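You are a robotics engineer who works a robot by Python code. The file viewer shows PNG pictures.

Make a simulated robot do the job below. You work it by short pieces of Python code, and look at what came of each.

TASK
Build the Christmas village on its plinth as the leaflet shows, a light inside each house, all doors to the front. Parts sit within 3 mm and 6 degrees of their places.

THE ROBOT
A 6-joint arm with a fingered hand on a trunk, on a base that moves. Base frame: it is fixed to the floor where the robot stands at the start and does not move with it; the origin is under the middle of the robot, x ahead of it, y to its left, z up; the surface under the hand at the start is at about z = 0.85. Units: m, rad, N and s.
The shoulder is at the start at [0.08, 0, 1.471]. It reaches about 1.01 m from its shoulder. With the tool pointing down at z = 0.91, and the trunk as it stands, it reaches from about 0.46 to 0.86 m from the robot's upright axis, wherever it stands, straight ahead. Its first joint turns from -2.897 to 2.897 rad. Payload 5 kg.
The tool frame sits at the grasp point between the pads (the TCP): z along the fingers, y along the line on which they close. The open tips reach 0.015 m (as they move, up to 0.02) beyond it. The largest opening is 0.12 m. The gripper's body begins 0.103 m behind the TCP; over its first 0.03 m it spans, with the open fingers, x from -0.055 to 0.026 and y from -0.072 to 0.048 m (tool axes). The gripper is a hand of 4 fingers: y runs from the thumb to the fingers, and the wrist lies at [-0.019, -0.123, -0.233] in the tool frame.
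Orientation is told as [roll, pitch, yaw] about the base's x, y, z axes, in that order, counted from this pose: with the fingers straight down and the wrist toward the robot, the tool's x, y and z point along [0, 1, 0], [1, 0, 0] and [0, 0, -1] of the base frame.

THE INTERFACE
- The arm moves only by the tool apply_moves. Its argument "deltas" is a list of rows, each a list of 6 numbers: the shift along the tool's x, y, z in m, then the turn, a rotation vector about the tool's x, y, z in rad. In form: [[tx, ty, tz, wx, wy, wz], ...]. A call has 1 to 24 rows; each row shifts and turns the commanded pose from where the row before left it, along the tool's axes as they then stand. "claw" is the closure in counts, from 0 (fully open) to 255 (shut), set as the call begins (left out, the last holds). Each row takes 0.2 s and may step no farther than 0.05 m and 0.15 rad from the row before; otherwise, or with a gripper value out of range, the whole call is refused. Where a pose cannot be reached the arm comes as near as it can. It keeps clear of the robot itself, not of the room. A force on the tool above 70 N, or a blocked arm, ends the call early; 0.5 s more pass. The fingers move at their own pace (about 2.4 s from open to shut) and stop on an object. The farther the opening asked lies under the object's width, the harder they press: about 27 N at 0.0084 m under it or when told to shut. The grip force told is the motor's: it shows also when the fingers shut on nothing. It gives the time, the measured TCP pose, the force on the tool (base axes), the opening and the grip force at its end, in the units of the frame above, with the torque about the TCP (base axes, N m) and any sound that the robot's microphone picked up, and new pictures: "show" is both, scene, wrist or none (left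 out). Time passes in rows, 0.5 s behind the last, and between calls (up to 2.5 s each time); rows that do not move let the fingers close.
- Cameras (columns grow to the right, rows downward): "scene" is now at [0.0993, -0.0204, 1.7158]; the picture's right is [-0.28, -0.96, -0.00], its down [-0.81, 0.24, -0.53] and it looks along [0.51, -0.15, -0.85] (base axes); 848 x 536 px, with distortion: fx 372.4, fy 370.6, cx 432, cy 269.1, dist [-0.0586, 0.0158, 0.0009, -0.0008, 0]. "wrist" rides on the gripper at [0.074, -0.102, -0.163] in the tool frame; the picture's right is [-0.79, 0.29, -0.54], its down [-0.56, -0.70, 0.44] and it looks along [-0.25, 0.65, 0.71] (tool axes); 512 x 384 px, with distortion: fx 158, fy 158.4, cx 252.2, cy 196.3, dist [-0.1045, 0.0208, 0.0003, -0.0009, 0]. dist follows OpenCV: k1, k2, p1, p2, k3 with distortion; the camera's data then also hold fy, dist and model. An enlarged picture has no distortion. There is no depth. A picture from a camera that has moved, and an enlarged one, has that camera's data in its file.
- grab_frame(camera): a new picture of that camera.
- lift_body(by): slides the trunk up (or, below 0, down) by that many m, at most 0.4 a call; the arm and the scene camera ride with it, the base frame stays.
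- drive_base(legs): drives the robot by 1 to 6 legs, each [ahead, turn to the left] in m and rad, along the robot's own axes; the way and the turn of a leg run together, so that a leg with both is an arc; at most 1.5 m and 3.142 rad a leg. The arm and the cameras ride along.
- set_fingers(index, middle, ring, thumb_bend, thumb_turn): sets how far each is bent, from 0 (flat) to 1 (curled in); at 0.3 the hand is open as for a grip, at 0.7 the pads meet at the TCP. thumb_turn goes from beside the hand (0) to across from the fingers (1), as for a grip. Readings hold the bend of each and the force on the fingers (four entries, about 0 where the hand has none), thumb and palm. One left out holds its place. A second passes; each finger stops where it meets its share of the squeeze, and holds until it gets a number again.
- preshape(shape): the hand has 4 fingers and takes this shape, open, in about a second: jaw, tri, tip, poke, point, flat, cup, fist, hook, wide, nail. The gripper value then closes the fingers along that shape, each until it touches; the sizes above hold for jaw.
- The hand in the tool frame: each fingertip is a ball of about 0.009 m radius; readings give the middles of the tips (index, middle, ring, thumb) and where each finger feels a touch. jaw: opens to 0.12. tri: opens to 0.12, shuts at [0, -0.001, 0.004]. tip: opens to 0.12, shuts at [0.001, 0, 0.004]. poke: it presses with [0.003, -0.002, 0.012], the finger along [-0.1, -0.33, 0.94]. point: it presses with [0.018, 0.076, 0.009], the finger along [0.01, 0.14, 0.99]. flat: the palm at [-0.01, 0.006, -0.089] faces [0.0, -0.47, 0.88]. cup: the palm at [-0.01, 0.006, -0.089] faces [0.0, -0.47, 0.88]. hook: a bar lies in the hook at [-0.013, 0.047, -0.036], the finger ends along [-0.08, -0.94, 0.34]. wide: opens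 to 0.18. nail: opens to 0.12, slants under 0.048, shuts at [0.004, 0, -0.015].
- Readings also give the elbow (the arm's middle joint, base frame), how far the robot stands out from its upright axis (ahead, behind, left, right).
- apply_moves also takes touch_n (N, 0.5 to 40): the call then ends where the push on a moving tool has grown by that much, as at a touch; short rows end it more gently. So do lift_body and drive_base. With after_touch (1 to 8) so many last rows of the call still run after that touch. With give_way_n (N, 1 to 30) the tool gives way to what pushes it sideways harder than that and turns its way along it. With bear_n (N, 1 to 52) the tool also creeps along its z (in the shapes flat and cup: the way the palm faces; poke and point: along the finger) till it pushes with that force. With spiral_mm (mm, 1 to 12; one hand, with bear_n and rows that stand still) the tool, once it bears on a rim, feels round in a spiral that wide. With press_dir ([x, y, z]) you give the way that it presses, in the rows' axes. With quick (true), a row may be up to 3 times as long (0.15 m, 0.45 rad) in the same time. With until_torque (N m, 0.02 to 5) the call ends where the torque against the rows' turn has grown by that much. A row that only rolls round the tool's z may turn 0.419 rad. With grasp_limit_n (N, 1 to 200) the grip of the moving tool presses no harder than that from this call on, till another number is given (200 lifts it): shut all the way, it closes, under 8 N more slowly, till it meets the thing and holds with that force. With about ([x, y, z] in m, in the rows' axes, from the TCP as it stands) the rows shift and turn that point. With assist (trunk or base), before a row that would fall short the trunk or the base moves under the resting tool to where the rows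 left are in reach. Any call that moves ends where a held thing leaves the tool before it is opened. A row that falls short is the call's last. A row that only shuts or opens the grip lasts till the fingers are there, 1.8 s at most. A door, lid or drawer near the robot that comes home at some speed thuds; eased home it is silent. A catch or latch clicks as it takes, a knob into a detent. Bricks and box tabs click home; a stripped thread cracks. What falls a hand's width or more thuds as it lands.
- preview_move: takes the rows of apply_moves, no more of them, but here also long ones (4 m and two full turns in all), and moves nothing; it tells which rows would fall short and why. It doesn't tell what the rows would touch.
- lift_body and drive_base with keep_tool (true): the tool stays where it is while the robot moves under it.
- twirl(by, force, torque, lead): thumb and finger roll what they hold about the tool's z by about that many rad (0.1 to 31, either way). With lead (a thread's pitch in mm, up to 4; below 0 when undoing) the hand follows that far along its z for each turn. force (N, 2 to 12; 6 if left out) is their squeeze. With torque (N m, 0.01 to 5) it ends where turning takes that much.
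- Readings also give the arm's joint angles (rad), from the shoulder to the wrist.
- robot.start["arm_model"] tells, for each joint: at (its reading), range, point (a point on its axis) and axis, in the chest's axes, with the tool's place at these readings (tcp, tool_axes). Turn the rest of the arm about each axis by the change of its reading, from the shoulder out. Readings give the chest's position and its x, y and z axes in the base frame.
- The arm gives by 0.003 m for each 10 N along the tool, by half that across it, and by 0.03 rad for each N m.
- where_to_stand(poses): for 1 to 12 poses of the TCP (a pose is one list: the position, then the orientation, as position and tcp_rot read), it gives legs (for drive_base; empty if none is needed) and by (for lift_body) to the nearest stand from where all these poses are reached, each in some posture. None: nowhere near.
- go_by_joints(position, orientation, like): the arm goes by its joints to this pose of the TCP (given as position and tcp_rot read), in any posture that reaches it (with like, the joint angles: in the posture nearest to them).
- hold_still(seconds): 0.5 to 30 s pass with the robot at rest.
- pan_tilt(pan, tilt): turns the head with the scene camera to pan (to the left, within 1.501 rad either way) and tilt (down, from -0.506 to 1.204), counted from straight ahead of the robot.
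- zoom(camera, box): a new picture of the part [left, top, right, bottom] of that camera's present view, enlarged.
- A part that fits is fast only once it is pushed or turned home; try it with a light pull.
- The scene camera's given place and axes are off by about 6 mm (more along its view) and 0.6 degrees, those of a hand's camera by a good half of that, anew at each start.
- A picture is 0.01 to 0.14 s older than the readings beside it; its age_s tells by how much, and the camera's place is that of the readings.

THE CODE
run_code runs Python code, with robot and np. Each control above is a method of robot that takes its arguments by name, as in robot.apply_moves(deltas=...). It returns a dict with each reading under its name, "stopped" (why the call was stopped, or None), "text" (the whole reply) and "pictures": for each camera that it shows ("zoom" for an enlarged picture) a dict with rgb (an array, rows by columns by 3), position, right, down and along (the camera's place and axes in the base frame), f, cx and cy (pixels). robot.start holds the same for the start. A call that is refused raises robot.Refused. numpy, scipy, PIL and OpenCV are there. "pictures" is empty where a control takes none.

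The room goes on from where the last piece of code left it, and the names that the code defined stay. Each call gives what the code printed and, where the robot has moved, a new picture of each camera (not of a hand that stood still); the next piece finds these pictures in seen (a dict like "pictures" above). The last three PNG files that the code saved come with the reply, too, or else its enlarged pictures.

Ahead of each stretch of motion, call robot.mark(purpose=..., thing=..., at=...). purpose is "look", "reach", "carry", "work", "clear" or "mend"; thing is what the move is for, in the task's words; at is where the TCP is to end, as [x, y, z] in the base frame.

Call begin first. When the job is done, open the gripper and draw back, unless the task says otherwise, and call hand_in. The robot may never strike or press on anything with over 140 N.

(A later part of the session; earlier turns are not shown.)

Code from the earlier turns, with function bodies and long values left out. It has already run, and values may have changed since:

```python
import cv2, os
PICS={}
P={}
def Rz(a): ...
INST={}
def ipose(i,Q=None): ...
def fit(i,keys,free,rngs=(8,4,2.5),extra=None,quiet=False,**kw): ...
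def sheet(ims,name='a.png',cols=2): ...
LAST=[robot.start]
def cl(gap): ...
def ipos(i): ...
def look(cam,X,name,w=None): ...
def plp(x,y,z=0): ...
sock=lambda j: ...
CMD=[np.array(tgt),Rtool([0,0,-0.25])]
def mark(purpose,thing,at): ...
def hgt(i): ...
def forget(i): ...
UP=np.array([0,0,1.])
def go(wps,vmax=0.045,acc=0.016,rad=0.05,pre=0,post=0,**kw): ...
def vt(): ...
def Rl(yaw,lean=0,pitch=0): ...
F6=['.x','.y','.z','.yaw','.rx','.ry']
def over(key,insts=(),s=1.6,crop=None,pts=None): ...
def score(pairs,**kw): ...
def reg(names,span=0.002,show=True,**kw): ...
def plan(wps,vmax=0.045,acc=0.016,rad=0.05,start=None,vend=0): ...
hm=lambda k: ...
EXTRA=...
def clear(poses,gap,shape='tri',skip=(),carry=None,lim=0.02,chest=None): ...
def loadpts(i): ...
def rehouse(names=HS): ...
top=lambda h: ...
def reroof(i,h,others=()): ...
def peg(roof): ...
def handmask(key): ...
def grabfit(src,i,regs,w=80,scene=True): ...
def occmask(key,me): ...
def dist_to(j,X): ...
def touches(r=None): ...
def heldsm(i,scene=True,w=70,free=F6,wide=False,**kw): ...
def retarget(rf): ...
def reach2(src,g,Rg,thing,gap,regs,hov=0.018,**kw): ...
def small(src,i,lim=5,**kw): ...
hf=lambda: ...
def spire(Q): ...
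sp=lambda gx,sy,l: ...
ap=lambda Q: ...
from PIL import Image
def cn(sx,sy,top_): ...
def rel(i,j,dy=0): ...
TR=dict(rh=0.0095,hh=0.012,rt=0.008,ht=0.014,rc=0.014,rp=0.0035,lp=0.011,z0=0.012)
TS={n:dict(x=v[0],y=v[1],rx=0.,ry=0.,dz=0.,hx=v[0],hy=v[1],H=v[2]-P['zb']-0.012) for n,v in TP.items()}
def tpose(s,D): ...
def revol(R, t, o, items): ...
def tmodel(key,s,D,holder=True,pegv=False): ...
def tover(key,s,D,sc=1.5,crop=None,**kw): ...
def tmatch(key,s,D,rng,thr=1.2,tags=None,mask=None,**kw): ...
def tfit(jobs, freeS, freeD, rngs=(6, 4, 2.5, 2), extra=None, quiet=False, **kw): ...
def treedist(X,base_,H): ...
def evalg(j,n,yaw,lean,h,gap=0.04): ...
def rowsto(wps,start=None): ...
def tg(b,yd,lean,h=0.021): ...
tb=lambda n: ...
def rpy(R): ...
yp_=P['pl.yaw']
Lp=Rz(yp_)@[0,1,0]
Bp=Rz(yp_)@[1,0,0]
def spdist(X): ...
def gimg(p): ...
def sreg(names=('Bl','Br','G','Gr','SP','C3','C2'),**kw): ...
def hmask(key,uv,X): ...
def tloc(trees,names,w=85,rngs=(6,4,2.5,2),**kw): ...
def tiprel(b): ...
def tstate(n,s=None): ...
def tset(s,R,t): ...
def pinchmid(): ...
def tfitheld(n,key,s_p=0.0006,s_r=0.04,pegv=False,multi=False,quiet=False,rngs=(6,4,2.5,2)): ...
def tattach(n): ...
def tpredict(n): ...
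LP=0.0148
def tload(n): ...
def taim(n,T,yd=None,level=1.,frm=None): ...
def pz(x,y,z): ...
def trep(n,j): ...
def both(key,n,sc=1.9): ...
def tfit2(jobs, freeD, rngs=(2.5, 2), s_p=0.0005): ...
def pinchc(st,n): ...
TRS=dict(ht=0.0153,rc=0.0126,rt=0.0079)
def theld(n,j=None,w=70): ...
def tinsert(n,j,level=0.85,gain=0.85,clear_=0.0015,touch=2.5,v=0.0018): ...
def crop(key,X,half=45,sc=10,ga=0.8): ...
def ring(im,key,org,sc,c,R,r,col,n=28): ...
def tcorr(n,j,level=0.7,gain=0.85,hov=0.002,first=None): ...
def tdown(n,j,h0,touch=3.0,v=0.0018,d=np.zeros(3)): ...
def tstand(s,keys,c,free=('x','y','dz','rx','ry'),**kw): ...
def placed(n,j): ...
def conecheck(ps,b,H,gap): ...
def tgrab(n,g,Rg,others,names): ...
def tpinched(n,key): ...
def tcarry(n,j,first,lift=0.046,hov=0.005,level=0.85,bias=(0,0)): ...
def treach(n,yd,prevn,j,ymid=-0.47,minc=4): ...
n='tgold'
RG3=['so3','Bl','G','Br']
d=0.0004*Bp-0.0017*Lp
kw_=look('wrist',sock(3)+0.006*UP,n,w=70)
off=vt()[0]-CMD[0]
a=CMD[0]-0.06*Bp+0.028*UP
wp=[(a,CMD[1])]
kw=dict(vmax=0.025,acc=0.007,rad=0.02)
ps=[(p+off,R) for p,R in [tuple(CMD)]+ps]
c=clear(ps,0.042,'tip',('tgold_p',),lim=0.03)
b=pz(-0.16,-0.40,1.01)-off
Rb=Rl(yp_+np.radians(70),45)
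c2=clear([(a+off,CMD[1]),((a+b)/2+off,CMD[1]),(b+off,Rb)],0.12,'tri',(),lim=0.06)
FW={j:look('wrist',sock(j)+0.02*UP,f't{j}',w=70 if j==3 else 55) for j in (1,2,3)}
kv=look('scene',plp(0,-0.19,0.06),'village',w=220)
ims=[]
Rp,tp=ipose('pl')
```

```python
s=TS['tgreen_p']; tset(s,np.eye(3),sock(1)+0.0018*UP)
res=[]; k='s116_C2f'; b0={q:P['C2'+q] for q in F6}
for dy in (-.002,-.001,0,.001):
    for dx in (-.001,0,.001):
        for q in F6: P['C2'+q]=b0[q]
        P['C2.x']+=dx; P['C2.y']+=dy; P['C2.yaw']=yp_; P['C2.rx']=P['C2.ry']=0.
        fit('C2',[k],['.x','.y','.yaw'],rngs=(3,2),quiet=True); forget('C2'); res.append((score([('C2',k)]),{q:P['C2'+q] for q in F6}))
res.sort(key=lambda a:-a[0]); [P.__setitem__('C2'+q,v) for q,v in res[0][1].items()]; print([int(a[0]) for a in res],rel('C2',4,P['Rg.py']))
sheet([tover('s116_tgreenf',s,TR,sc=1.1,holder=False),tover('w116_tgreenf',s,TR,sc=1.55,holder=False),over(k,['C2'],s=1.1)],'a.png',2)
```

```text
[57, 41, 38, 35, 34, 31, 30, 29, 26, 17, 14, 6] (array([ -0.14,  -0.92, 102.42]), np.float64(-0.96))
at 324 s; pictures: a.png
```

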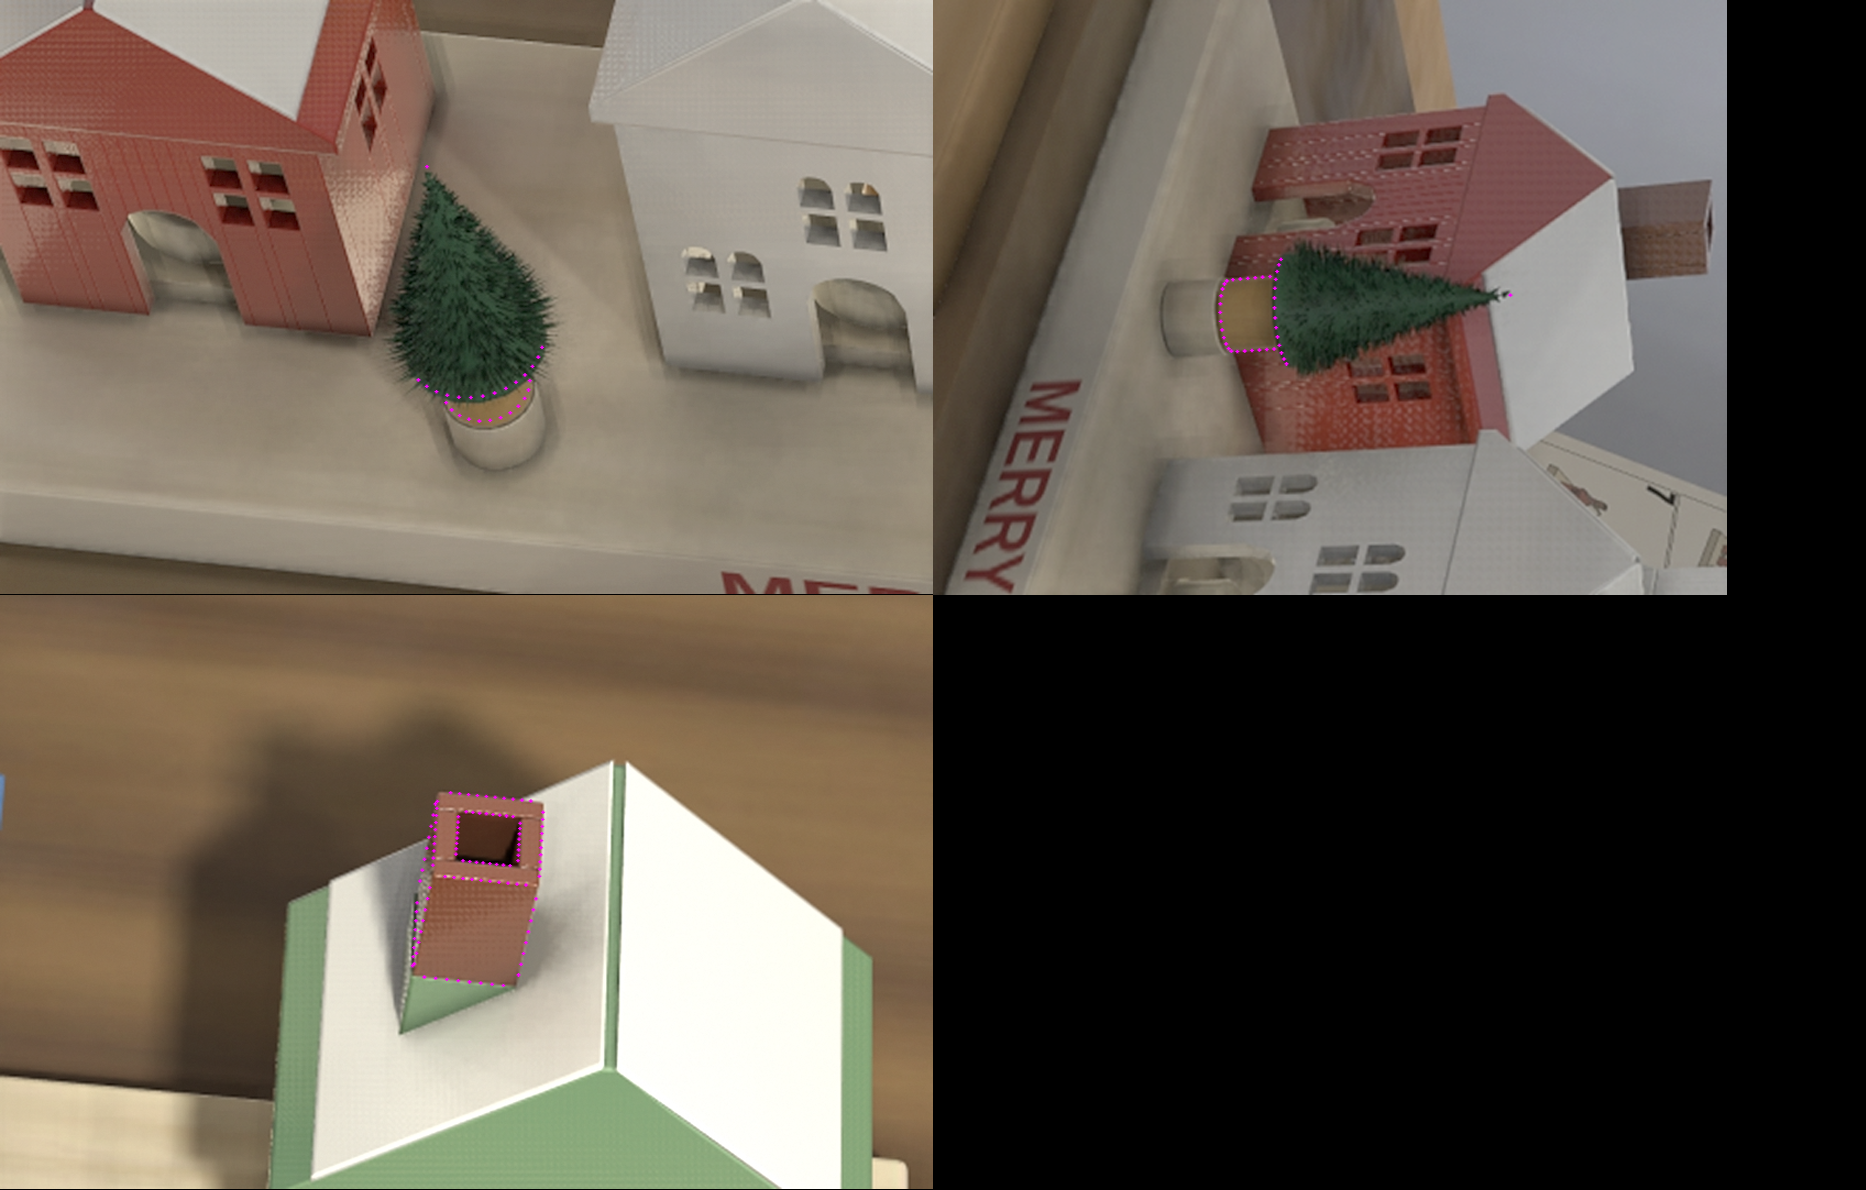

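Request:
hand_in()

```text
Handed in.
```

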